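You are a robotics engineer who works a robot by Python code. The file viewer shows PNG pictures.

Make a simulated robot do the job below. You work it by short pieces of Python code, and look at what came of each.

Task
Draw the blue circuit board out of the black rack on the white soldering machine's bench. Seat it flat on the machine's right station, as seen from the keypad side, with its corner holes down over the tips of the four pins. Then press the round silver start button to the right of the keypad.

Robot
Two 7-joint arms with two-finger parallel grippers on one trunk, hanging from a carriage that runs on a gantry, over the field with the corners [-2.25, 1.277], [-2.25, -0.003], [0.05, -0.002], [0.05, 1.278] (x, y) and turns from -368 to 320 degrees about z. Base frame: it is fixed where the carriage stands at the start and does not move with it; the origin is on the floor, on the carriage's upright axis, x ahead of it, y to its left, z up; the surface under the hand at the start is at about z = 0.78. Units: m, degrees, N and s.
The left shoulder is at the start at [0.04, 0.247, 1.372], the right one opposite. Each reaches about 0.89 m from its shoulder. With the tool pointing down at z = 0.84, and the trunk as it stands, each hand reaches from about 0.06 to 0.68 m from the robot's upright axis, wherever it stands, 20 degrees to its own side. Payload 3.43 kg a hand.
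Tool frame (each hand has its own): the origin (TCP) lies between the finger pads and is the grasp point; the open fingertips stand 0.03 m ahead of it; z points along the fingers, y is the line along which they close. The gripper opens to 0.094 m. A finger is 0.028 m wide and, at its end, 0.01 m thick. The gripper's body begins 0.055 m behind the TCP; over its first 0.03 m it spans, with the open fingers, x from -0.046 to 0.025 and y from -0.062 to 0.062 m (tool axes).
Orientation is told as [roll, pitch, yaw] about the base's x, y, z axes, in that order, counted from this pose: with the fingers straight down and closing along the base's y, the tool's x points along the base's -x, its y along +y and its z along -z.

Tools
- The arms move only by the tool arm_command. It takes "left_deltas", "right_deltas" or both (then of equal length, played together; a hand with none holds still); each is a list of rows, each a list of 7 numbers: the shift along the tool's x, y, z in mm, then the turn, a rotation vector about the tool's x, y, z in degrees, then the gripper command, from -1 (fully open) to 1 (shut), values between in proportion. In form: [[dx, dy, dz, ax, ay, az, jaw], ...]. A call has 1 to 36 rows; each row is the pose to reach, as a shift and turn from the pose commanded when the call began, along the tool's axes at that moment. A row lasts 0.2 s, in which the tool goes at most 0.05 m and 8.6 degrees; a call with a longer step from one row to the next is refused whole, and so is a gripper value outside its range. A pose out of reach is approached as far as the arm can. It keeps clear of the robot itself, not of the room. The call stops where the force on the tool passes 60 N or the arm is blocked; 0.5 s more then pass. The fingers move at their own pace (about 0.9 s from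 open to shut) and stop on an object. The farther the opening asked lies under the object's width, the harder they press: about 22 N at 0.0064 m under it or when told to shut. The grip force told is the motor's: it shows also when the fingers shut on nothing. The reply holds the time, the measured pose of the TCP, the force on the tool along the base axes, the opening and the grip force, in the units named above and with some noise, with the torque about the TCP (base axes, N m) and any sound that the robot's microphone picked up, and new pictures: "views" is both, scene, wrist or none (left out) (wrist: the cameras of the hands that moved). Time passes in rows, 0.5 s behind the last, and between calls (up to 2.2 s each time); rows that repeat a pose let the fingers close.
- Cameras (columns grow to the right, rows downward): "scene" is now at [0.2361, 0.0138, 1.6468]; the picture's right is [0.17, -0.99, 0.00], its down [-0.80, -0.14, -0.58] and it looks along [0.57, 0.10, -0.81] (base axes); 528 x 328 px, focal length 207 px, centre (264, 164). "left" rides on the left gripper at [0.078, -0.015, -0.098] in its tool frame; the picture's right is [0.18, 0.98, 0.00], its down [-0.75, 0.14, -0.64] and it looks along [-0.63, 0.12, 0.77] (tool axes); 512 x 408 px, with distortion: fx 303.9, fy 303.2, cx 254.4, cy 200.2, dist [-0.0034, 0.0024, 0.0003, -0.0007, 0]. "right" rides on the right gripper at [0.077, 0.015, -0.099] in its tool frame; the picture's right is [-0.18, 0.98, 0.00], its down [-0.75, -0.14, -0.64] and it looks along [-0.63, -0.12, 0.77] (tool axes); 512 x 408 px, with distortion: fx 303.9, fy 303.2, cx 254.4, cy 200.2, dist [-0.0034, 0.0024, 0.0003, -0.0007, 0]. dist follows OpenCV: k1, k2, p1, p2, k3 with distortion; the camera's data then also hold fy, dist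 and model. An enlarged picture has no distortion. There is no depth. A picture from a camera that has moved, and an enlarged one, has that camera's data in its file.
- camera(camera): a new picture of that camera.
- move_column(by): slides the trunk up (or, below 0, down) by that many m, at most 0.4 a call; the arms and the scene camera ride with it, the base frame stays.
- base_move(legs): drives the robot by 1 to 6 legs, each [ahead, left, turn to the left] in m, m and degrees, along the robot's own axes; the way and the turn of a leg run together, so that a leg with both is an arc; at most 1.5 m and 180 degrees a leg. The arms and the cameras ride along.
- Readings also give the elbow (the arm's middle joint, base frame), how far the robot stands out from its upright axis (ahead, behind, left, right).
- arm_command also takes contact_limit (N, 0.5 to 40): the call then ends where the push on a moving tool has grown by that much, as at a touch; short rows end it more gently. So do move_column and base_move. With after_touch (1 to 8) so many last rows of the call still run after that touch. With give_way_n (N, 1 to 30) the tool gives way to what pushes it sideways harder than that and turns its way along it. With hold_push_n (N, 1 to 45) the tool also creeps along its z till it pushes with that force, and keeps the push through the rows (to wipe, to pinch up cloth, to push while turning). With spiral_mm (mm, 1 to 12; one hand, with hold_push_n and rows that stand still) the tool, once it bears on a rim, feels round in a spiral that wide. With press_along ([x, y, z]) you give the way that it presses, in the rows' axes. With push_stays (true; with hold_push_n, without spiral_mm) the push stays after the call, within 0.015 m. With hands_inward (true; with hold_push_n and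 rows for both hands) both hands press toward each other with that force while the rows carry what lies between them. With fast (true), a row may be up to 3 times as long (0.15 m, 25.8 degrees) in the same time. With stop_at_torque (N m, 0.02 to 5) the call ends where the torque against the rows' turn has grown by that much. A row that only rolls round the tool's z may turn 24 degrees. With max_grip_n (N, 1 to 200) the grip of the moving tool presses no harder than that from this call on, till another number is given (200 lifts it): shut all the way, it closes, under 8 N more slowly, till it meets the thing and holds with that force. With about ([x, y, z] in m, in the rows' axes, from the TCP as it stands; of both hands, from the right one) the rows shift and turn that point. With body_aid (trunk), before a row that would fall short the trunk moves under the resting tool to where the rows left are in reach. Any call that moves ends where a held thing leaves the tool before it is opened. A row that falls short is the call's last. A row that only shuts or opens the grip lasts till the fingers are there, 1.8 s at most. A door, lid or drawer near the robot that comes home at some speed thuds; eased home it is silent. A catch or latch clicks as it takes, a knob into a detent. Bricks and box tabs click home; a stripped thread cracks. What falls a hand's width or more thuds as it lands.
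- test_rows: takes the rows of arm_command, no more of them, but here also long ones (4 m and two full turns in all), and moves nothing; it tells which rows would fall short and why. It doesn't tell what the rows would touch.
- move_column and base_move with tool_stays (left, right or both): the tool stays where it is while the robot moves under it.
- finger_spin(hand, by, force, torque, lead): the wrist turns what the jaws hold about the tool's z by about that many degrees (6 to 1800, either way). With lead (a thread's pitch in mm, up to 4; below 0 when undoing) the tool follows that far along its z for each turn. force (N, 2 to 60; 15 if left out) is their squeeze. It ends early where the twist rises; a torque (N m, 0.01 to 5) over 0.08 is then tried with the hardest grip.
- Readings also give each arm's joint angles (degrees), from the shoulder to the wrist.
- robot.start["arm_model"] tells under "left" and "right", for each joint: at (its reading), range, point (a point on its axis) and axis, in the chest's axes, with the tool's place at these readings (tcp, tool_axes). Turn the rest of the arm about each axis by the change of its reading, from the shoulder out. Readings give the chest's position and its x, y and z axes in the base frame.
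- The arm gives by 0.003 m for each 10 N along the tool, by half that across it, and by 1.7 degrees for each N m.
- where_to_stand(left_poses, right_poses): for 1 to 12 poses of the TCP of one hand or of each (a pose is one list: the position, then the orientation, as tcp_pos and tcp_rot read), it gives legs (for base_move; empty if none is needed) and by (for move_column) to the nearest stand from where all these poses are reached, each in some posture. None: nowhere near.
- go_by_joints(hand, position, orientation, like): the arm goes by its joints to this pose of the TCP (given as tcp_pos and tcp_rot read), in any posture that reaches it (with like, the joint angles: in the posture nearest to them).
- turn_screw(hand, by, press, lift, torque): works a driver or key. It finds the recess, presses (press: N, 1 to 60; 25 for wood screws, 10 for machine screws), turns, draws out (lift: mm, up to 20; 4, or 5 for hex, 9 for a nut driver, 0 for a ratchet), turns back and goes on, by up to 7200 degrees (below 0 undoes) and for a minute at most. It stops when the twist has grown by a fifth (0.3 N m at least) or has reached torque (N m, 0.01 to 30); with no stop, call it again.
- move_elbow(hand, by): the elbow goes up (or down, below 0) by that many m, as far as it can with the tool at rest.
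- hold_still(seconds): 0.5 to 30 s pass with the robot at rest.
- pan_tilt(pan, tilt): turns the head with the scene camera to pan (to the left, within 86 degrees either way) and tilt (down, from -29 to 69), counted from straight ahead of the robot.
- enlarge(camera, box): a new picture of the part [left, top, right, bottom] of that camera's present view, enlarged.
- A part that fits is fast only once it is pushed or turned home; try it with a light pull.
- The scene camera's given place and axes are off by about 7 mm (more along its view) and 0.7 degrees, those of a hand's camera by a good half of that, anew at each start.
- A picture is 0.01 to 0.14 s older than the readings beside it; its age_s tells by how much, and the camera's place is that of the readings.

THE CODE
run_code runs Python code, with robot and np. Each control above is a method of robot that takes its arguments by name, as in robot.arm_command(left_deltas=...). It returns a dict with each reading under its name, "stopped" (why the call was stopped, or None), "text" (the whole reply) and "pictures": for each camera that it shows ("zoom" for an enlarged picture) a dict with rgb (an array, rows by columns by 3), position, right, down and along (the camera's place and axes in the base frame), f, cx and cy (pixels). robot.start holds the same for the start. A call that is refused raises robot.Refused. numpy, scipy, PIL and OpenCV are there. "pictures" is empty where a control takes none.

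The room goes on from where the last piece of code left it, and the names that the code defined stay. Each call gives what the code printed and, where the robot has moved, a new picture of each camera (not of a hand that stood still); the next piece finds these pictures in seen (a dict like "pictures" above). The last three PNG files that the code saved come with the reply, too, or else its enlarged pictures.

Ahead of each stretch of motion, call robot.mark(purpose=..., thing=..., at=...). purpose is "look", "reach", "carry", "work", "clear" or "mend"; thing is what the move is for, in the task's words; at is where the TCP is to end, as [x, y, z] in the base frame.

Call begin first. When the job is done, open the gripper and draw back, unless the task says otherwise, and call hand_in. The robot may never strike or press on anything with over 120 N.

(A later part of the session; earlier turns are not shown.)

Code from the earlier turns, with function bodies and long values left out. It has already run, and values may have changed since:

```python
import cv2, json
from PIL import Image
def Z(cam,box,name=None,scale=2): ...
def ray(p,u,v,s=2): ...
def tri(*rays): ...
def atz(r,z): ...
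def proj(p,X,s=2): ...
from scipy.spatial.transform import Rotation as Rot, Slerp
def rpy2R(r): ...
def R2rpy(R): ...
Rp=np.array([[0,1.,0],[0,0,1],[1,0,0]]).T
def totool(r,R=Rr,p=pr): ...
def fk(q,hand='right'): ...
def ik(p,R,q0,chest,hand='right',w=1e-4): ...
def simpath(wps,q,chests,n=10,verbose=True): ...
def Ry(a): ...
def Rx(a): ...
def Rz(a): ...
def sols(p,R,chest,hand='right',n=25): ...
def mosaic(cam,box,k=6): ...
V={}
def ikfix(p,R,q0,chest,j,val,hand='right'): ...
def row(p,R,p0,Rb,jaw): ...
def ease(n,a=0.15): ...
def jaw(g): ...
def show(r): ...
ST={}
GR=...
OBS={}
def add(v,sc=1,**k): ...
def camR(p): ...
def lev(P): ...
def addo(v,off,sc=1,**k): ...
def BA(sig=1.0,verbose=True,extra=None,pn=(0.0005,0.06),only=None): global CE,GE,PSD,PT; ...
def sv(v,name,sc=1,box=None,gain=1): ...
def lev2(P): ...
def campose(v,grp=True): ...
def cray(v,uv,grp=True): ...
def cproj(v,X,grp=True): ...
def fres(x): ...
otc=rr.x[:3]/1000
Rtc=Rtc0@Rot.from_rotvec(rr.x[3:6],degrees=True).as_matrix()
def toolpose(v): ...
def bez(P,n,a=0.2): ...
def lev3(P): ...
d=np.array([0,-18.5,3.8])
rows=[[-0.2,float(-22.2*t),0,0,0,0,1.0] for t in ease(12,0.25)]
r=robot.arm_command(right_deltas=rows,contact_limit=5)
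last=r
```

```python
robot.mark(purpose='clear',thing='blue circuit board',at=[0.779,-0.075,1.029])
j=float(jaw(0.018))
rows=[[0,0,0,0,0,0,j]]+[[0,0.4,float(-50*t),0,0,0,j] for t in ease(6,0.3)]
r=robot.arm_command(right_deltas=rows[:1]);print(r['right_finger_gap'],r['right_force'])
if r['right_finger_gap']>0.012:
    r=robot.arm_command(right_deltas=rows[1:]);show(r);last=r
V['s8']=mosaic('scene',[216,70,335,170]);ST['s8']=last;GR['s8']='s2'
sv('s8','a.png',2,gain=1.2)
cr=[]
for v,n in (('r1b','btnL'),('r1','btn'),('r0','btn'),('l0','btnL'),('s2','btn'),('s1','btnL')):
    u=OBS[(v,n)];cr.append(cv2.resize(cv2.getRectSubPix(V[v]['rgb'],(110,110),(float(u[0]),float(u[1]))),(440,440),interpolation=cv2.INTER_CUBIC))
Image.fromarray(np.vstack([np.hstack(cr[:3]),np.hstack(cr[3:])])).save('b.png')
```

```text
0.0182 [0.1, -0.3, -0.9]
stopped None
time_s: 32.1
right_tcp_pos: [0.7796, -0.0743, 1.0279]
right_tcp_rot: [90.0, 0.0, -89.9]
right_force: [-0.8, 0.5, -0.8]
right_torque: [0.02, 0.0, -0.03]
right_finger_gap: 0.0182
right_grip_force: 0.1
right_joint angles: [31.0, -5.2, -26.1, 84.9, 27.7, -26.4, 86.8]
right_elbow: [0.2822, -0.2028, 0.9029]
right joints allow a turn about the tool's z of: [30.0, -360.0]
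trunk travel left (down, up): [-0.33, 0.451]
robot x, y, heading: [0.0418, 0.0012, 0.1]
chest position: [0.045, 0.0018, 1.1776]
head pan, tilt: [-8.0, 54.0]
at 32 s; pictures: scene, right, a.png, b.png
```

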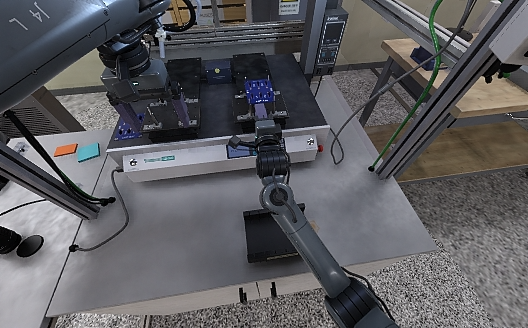

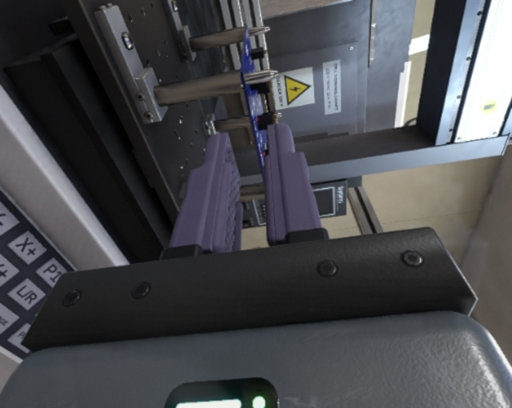

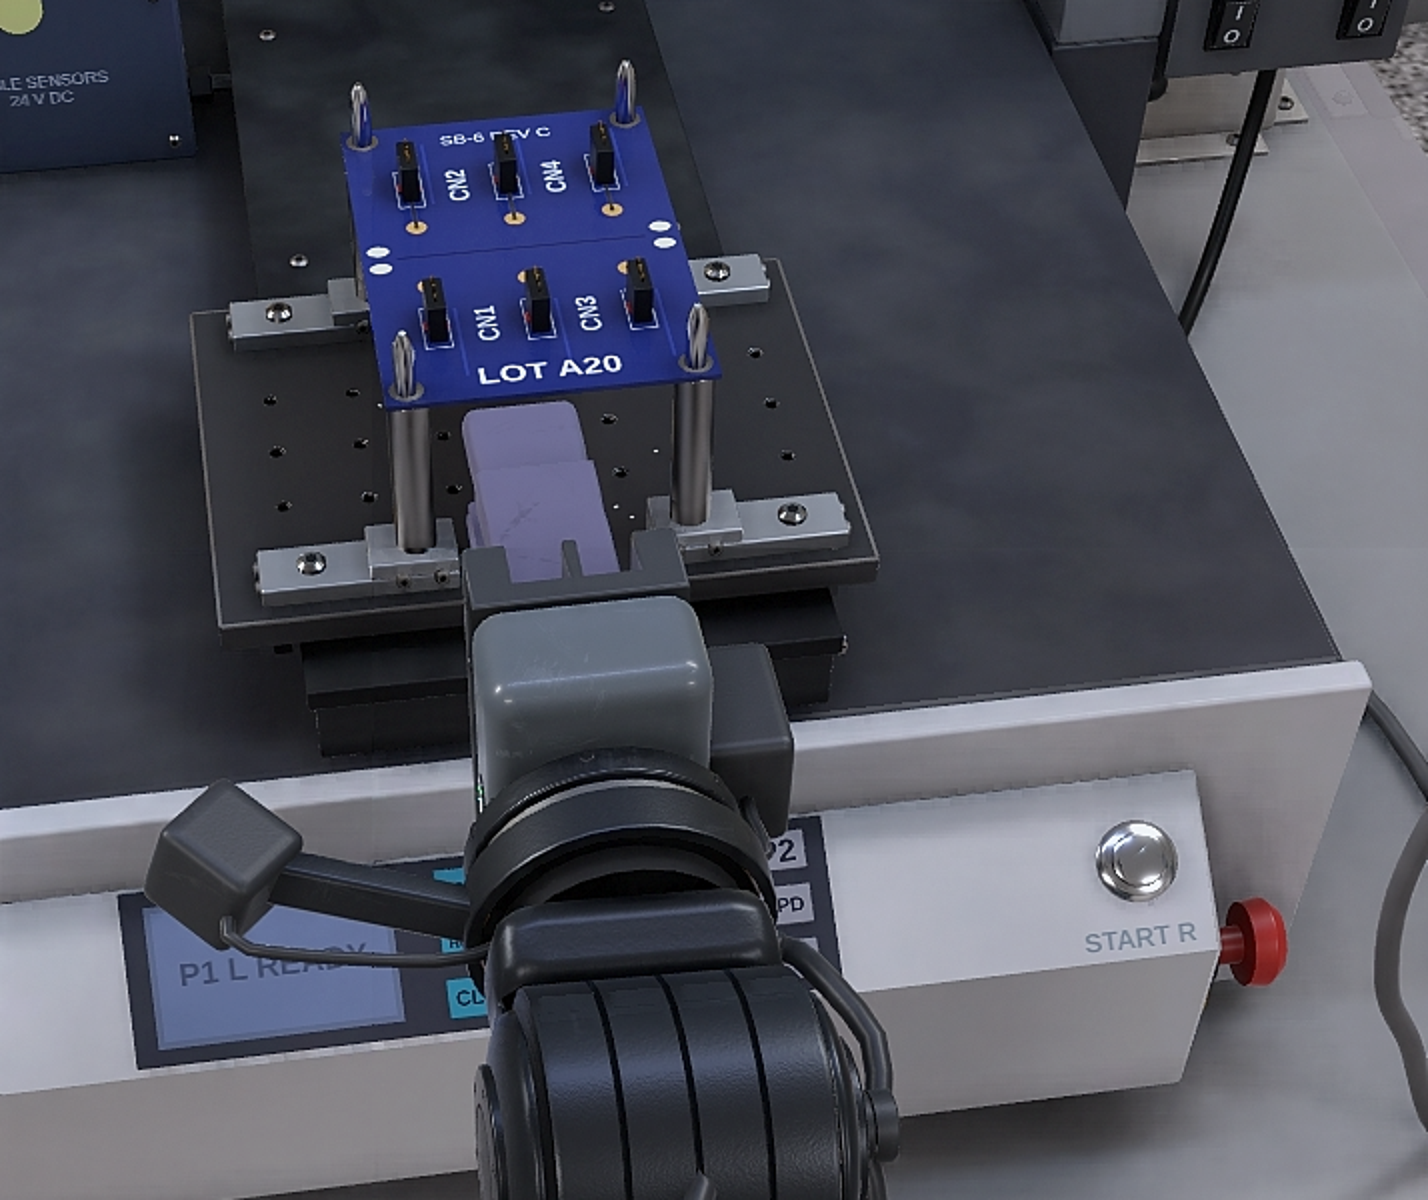

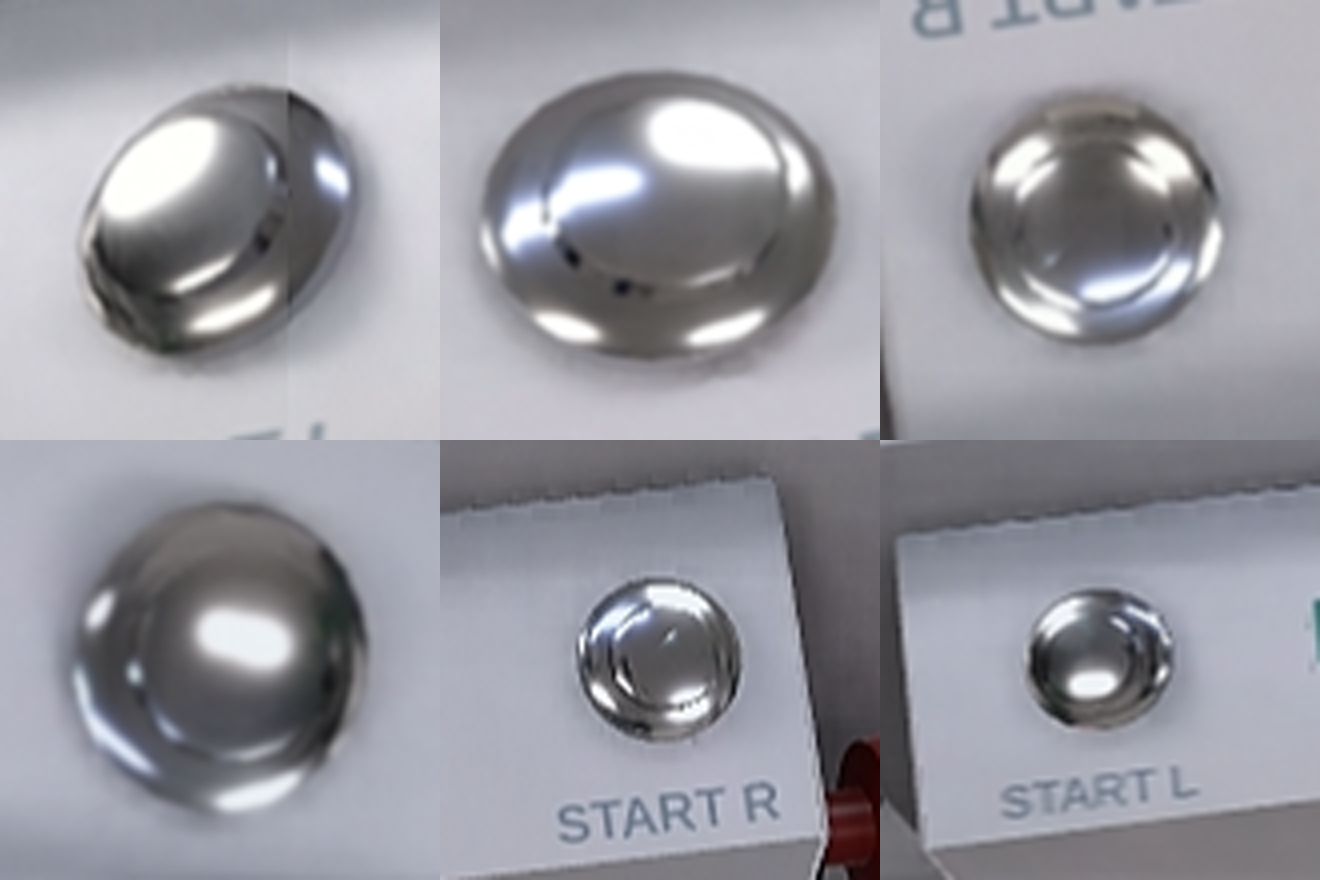

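```python
print('estop',tri(cray('s2',np.array((1275,943))/2),cray('r1',(1408,703)),cray('r0',(63,1126))))
a=(PT['kTL']+PT['kTR']-PT['kBL']-PT['kBR']);nrm=np.cross(a,[0,1,0]);nrm/=np.linalg.norm(nrm);print(nrm,PT['pTR'],(PT['btn']-PT['pTR'])@nrm)
p8=np.array([0.7790,-0.0747,1.0285]);R8=Rz(0.1)@Rp
Rb=Ry(45)@Rp@Ry(-15);print(Rb,Rb.T@-nrm)
cpt=np.array([0.0125,-0.007,0.030]);cap=PT['btn']+0.005*nrm
ph=cap+0.018*nrm-Rb@cpt;print(ph)
ts,C=bez([p8,p8+[-0.035,-0.05,0],ph+0.05*nrm+[0,0.01,0],ph],14,0.25)
rv=Rot.from_matrix(Rb@R8.T).as_rotvec();rows=[]
for t,c in zip(ts,C):
    R=Rot.from_rotvec(rv*t).as_matrix()@R8
    rows.append([float(x) for x in row(c,R,p8,R8,j if t<0.2 else 1.0)]);print(c+R@[0,0,0.03])
tr=robot.test_rows(right_deltas=rows+[[float(x) for x in row(ph-0.025*nrm,Rb,p8,R8,1)]])['text'];print(tr)
if tr.startswith('every row'):
    robot.mark(purpose='reach',thing='round silver start button right of the keypad',at=[float(x) for x in ph])
    r=robot.arm_command(right_deltas=rows);show(r);last=r
    V['r9']=mosaic('right',[170,40,335,175]);ST['r9']=last;GR['r9']='r9'
    V['s9']=mosaic('scene',[220,105,340,175]);ST['s9']=last;GR['s9']='s9'
    sv('r9','a.png',1);sv('s9','b.png',2)
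```

```text
estop (array([ 0.7731, -0.3021,  0.8439]), [np.float64(0.6), np.float64(0.3), np.float64(0.5)])
[-0.5284  0.      0.849 ] [ 0.7979 -0.2769  0.8998] 0.0012613877949080368
[[ 0.183   0.7071  0.683 ]
 [ 0.9659  0.     -0.2588]
 [-0.183   0.7071 -0.683 ]] [ 0.2521 -0.2267  0.9408]
[ 0.7453 -0.2588  0.9345]
[ 0.8073 -0.0773  1.0281]
[ 0.8025 -0.0853  1.0266]
[ 0.7954 -0.0992  1.023 ]
[ 0.7872 -0.1184  1.0166]
[ 0.7798 -0.1385  1.0086]
[ 0.7735 -0.1586  0.9995]
[ 0.7681 -0.1786  0.9894]
[ 0.7636 -0.1983  0.9783]
[ 0.7602 -0.2175  0.9661]
[ 0.7584 -0.236   0.9525]
[ 0.7588 -0.2521  0.9375]
[ 0.7615 -0.2618  0.9249]
[ 0.7645 -0.2657  0.9168]
[ 0.7658 -0.2665  0.914 ]
every row is in reach
stopped None
time_s: 35.2
right_tcp_pos: [0.7458, -0.2604, 0.9347]
right_tcp_rot: [46.1, -10.2, -100.7]
right_force: [-0.3, -0.2, 0.5]
right_torque: [-0.02, -0.01, 0.0]
right_finger_gap: 0.0
right_grip_force: 16.2
right_joint angles: [36.7, 6.3, -21.6, 84.4, 48.2, -75.1, 65.6]
right_elbow: [0.3087, -0.2718, 0.9244]
right joints allow a turn about the tool's z of: [100.0, -360.0]
trunk travel left (down, up): [-0.33, 0.451]
robot x, y, heading: [0.0417, 0.0012, 0.1]
chest position: [0.045, 0.0021, 1.1777]
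head pan, tilt: [-8.0, 54.0]
at 35 s; pictures: scene, right, a.png, b.png
```

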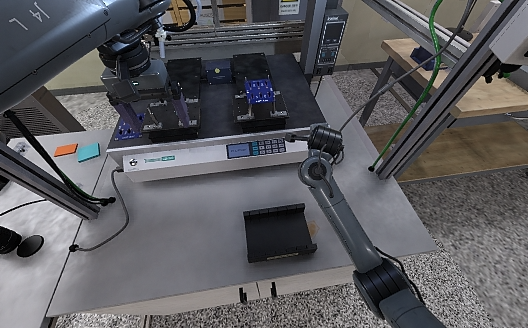

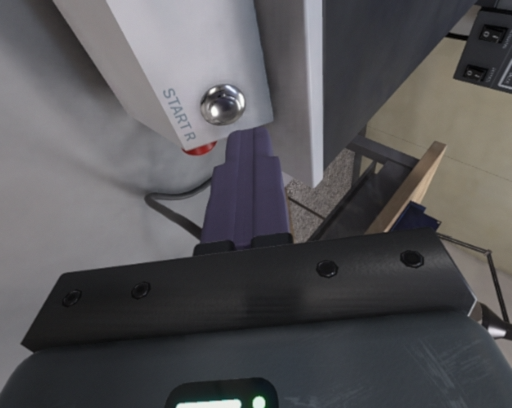

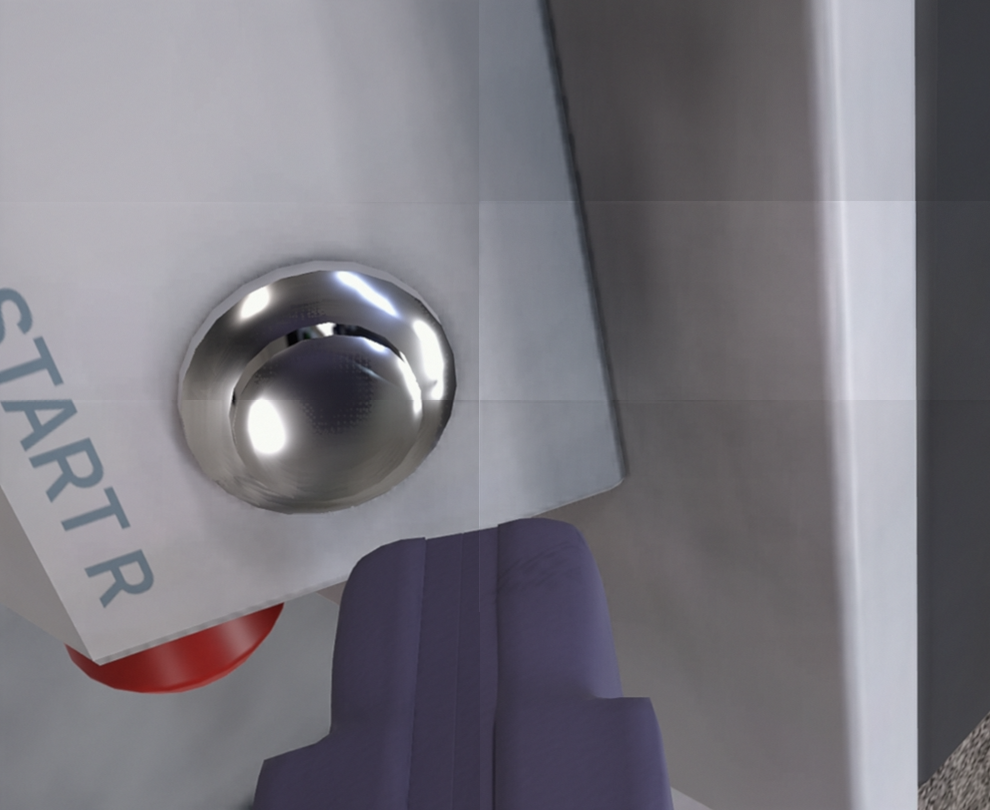

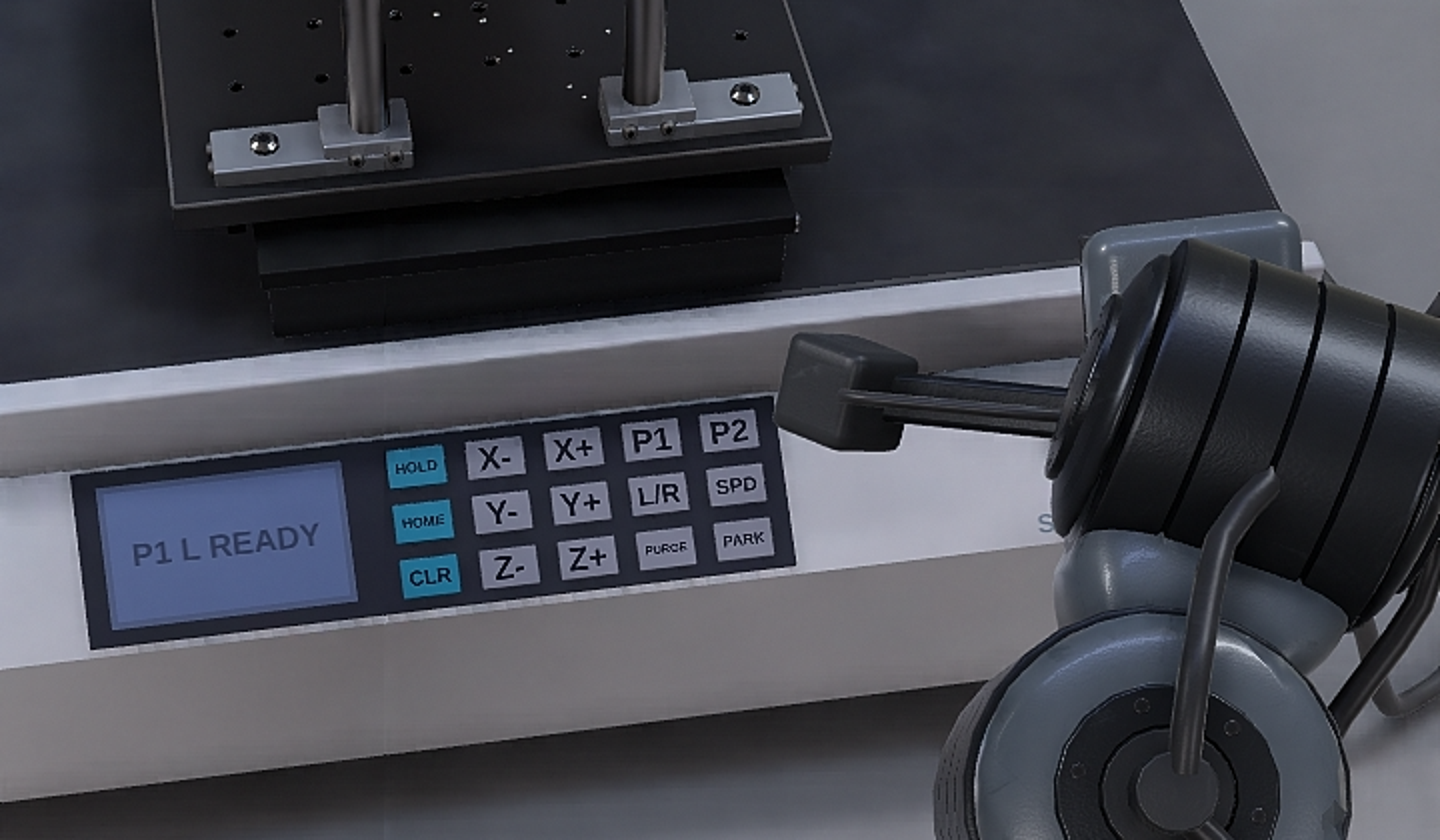

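```python
def tray(v,uv):
    p=V[v];d=Rtc@[(uv[0]-p['cx'])/p['f'],(uv[1]-p['cy'])/p['f'],1];return otc,d/np.linalg.norm(d)
def tproj(v,X):
    p=V[v];d=Rtc.T@(X-otc);return d[:2]/d[2]*p['f']+[p['cx'],p['cy']]
dn=Rb.T@-nrm
print('pred btn',tproj('r9',Rb.T@(PT['btn']-ph)),'pTR',tproj('r9',Rb.T@(PT['pTR']-ph)),'pBR',tproj('r9',Rb.T@(PT['pBR']-ph)))
for k in (0,0.016,0.018,0.023): print(k,tproj('r9',cpt+k*dn))
o,d=tray('r9',(317,387));B=o+d*(((cpt+0.023*dn-o)@dn)/(d@dn));print(1000*(B-cpt-0.023*dn))
```

```text
pred btn [323.9668 401.2014] pTR [626.0643 492.7257] pBR [ 91.8901 673.2316]
0 [383.5966 565.1539]
0.016 [341.035  448.1303]
0.018 [336.0683 434.4745]
0.023 [323.9668 401.2014]
[ 1.5626 -0.194  -0.4655]
at 35 s; pictures: none, as the robot has not moved
```

```python
robot.mark(purpose='work',thing='round silver start button right of the keypad',at=[float(x) for x in ph-0.021*nrm])
ds=[3,7,11,14,16,17.5,19,20,21,22,23,24,25]
rows=[[*map(float,dn*k+np.array([1.3,-0.15,-0.4])*min(1,k/11)),0,0,0,1.0] for k in ds]
r=robot.arm_command(right_deltas=rows,contact_limit=10);show(r);last=r
print('travel',(np.array(r['right_tcp_pos'])-ph)@-nrm)
V['r10']=mosaic('right',[170,40,335,175]);GR['r10']='r10'
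V['s10']=mosaic('scene',[215,70,335,175])
sv('r10','a.png',1);sv('s10','b.png',2)
```

```text
stopped None
time_s: 38.0
right_tcp_pos: [0.7573, -0.2582, 0.9153]
right_tcp_rot: [46.2, -10.7, -100.8]
right_force: [-3.9, 0.2, 6.9]
right_torque: [0.05, 0.03, -0.01]
right_finger_gap: 0.0
right_grip_force: 17.1
right_joint angles: [36.3, 4.6, -19.8, 80.8, 43.8, -71.2, 68.4]
right_elbow: [0.3083, -0.2631, 0.9214]
right joints allow a turn about the tool's z of: [90.0, -360.0]
trunk travel left (down, up): [-0.33, 0.451]
robot x, y, heading: [0.0417, 0.0012, 0.1]
chest position: [0.0448, 0.0018, 1.1782]
head pan, tilt: [-8.0, 54.0]
heard: click
travel 0.02264875826354543
at 38 s; pictures: scene, right, a.png, b.png
```

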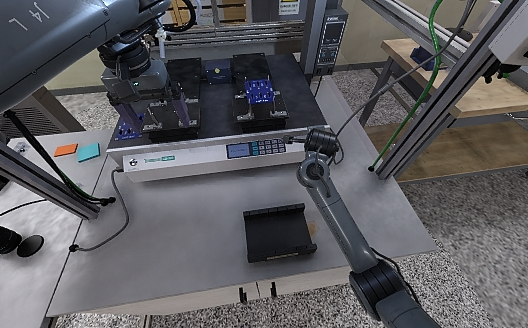

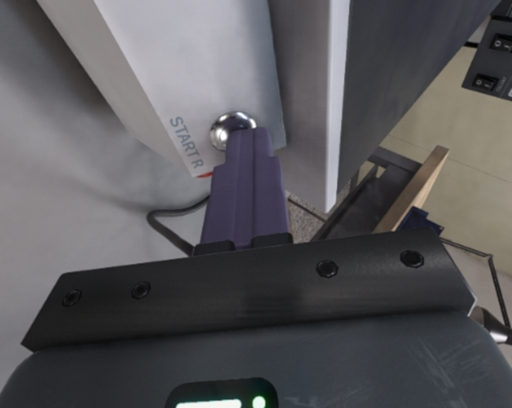

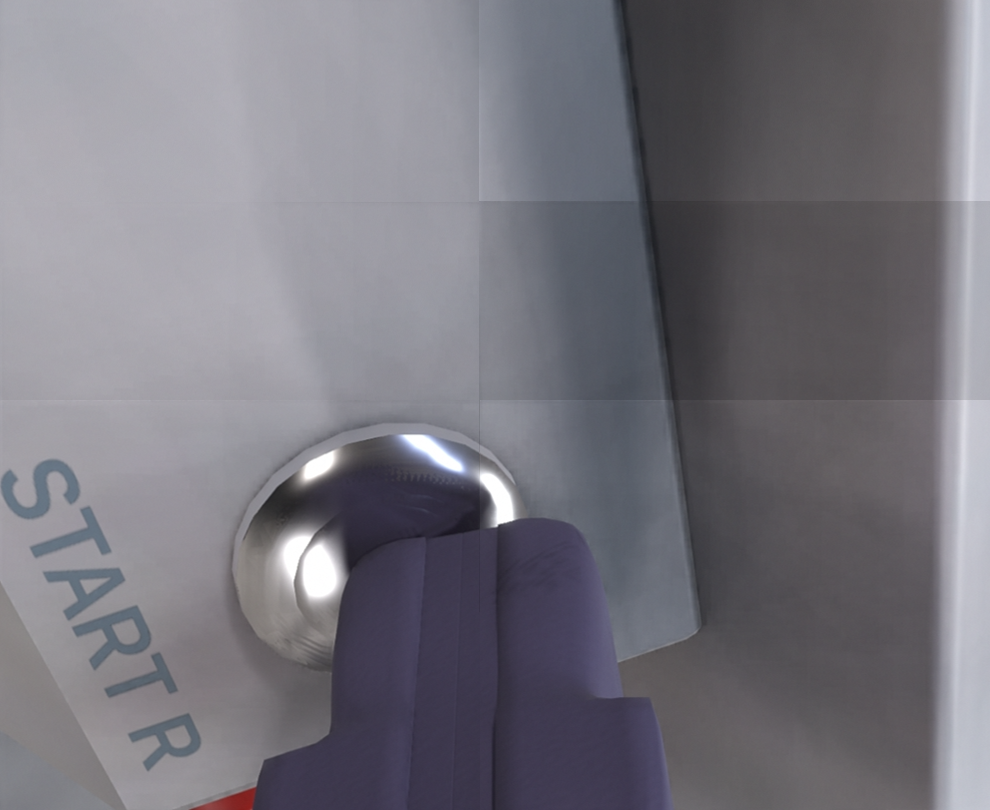

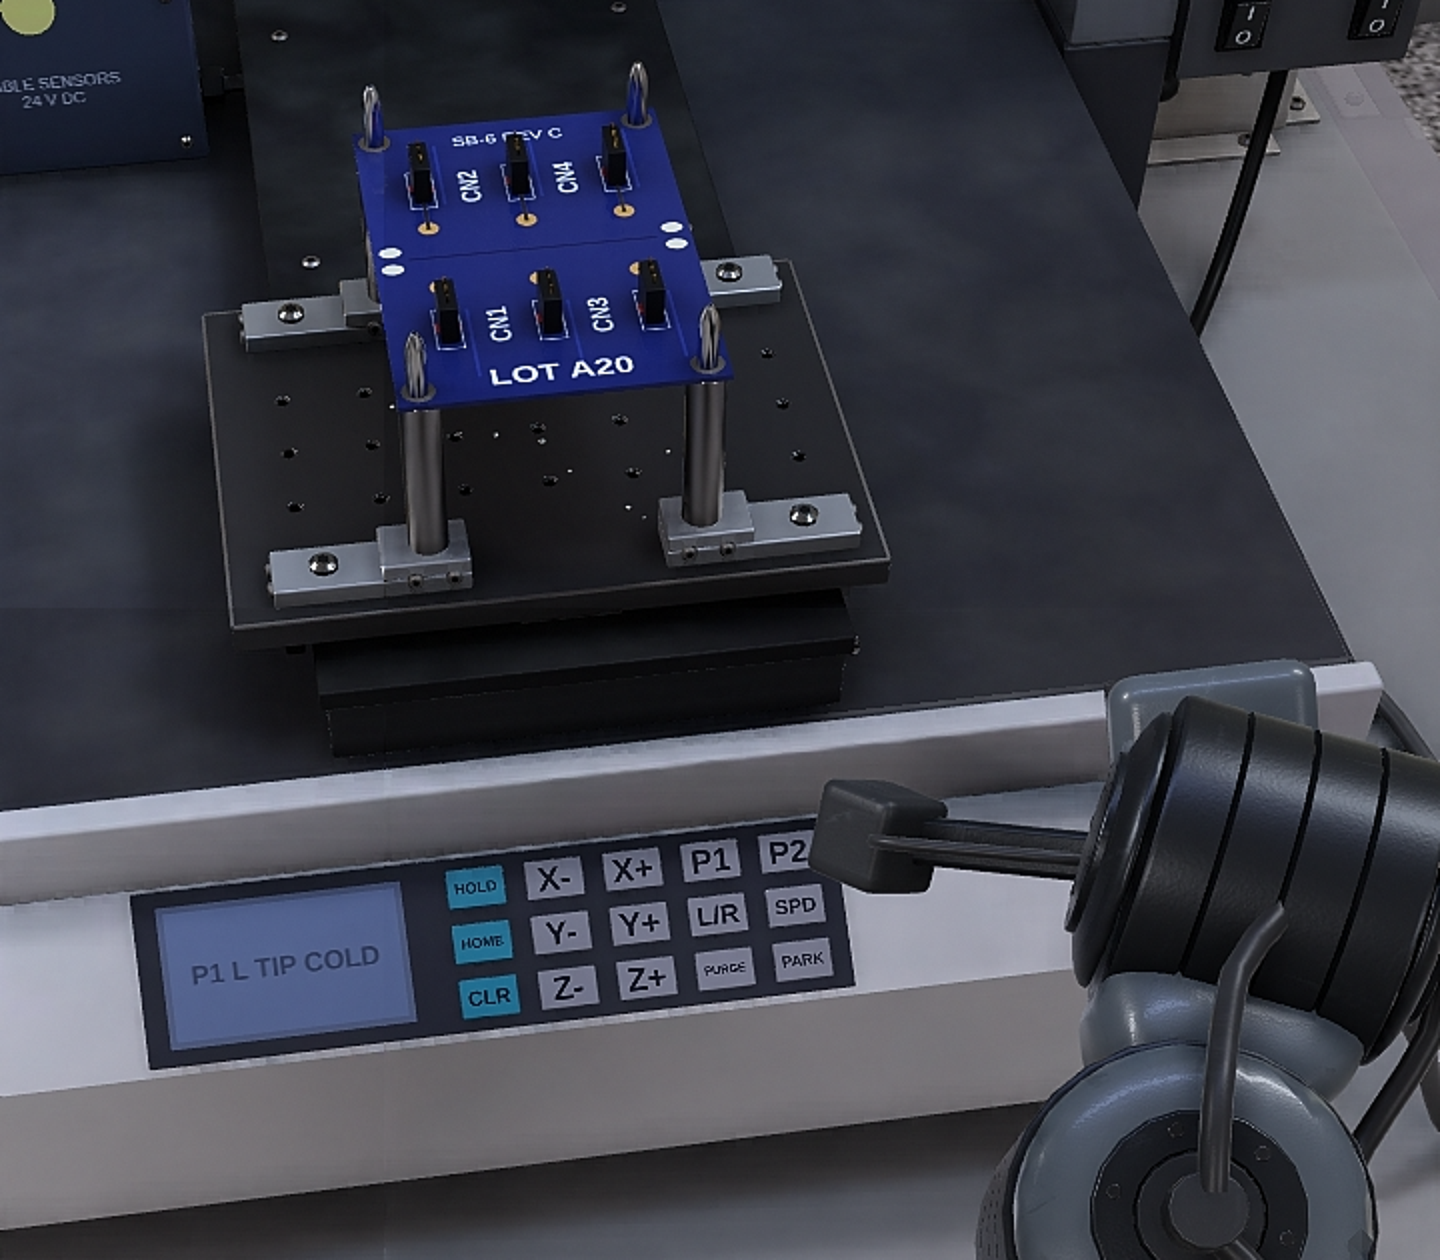

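```python
p10=ph-0.025*nrm;pe=np.array([0.63,-0.255,1.03])
ts,C=bez([p10,p10+0.07*nrm,pe+[0.05,0,-0.015],pe],10,0.25)
rows=[[float(x) for x in row(c,Rb,p10,Rb,1.0 if t<0.45 else -1.0)] for t,c in zip(ts,C)]
tr=robot.test_rows(right_deltas=rows)['text'];print(tr)
if not tr.startswith('every row'):
    rows=[[float(x) for x in row(c,Ry(-20*t)@Rb,p10,Rb,1.0 if t<0.45 else -1.0)] for t,c in zip(ts,C)]
    tr=robot.test_rows(right_deltas=rows)['text'];print(tr)
if tr.startswith('every row'):
    robot.mark(purpose='clear',thing='round silver start button',at=[float(x) for x in pe])
    r=robot.arm_command(right_deltas=rows);show(r);last=r
    V['s11']=mosaic('scene',[215,70,335,175]);sv('s11','b.png',2)
```

```text
every row is in reach
stopped None
time_s: 40.5
right_tcp_pos: [0.6305, -0.254, 1.028]
right_tcp_rot: [46.2, -10.5, -100.6]
right_force: [-1.0, 0.2, 0.4]
right_torque: [0.02, -0.01, -0.01]
right_finger_gap: 0.094
right_grip_force: 0.0
right_joint angles: [47.0, 35.7, -50.2, 114.2, 58.9, -107.1, 83.5]
right_elbow: [0.3072, -0.4207, 0.9958]
right joints allow a turn about the tool's z of: [90.0, -90.0]
trunk travel left (down, up): [-0.33, 0.451]
robot x, y, heading: [0.0417, 0.0012, 0.1]
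chest position: [0.045, 0.002, 1.1781]
head pan, tilt: [-8.0, 54.0]
at 40 s; pictures: scene, right, b.png
```

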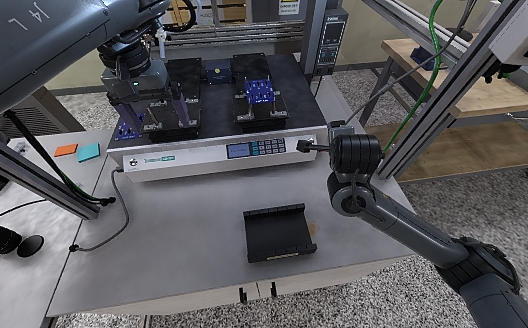

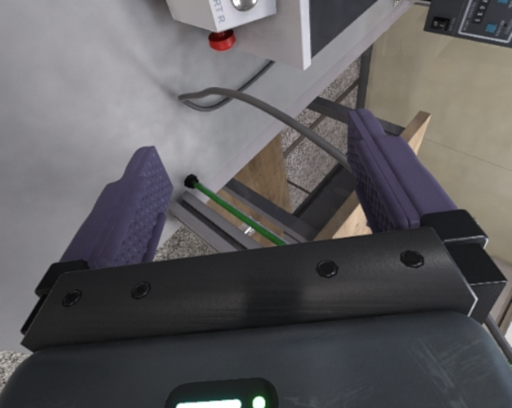

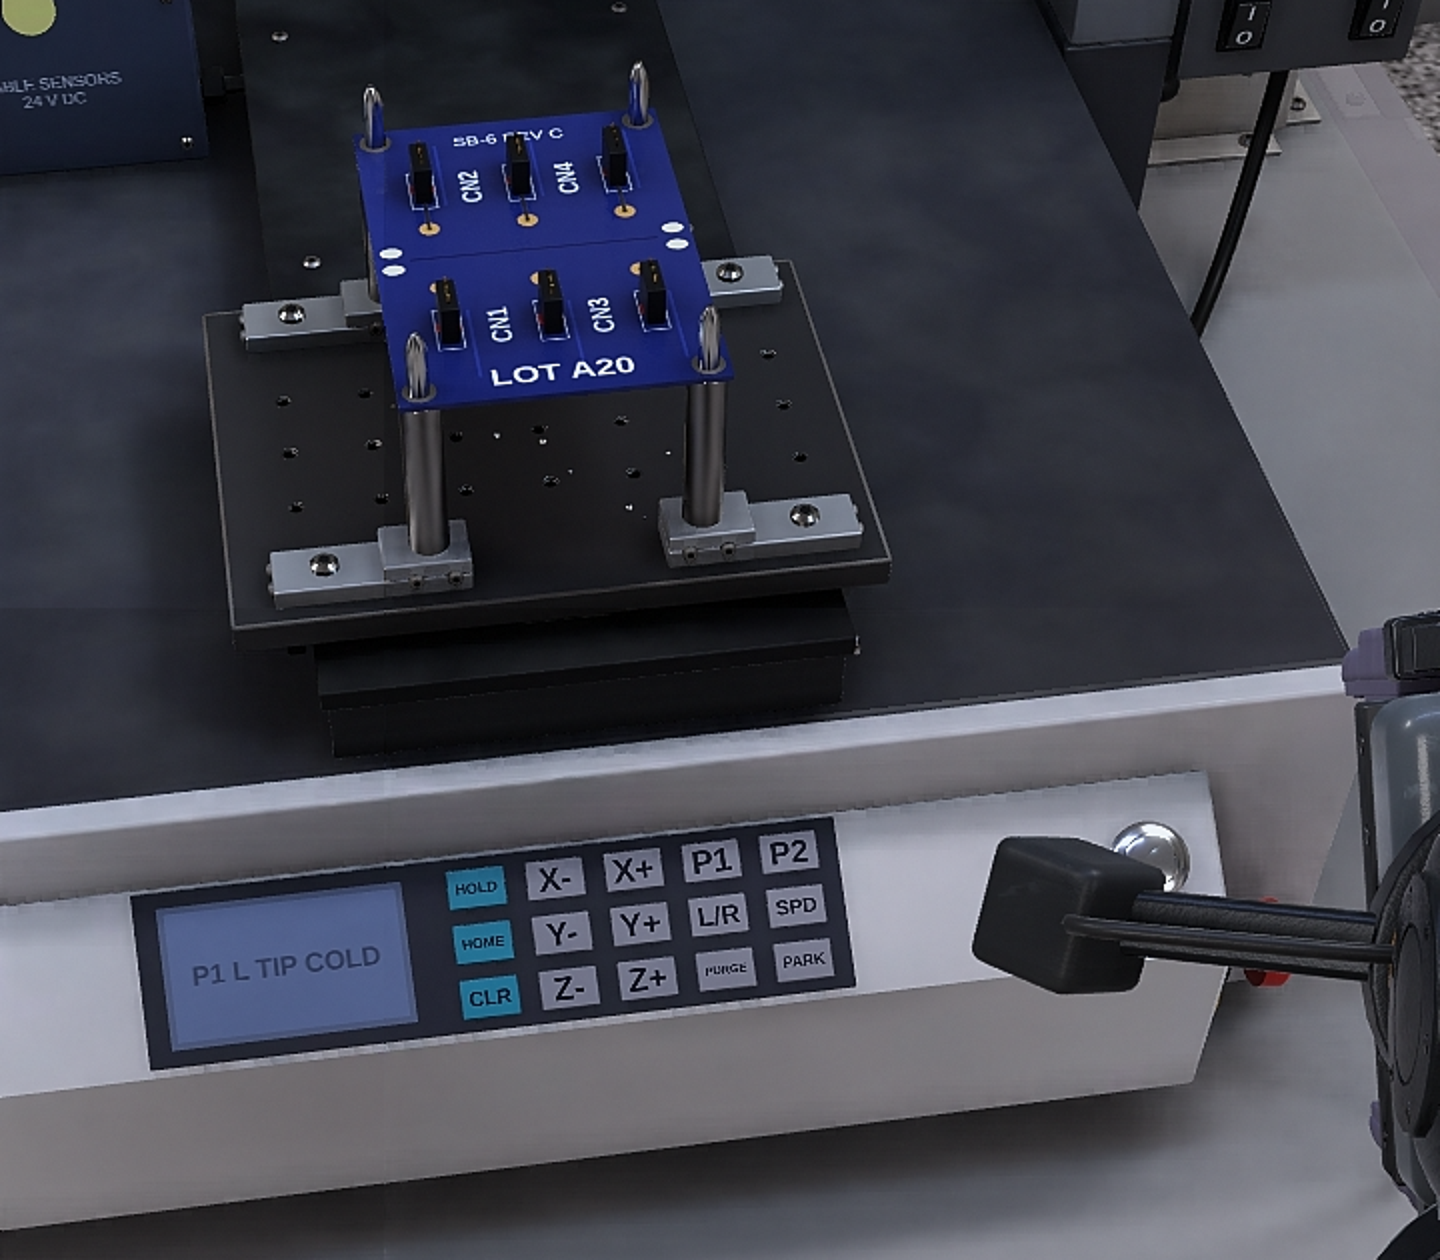

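Request:
hand_in()

```text
Handed in.
```

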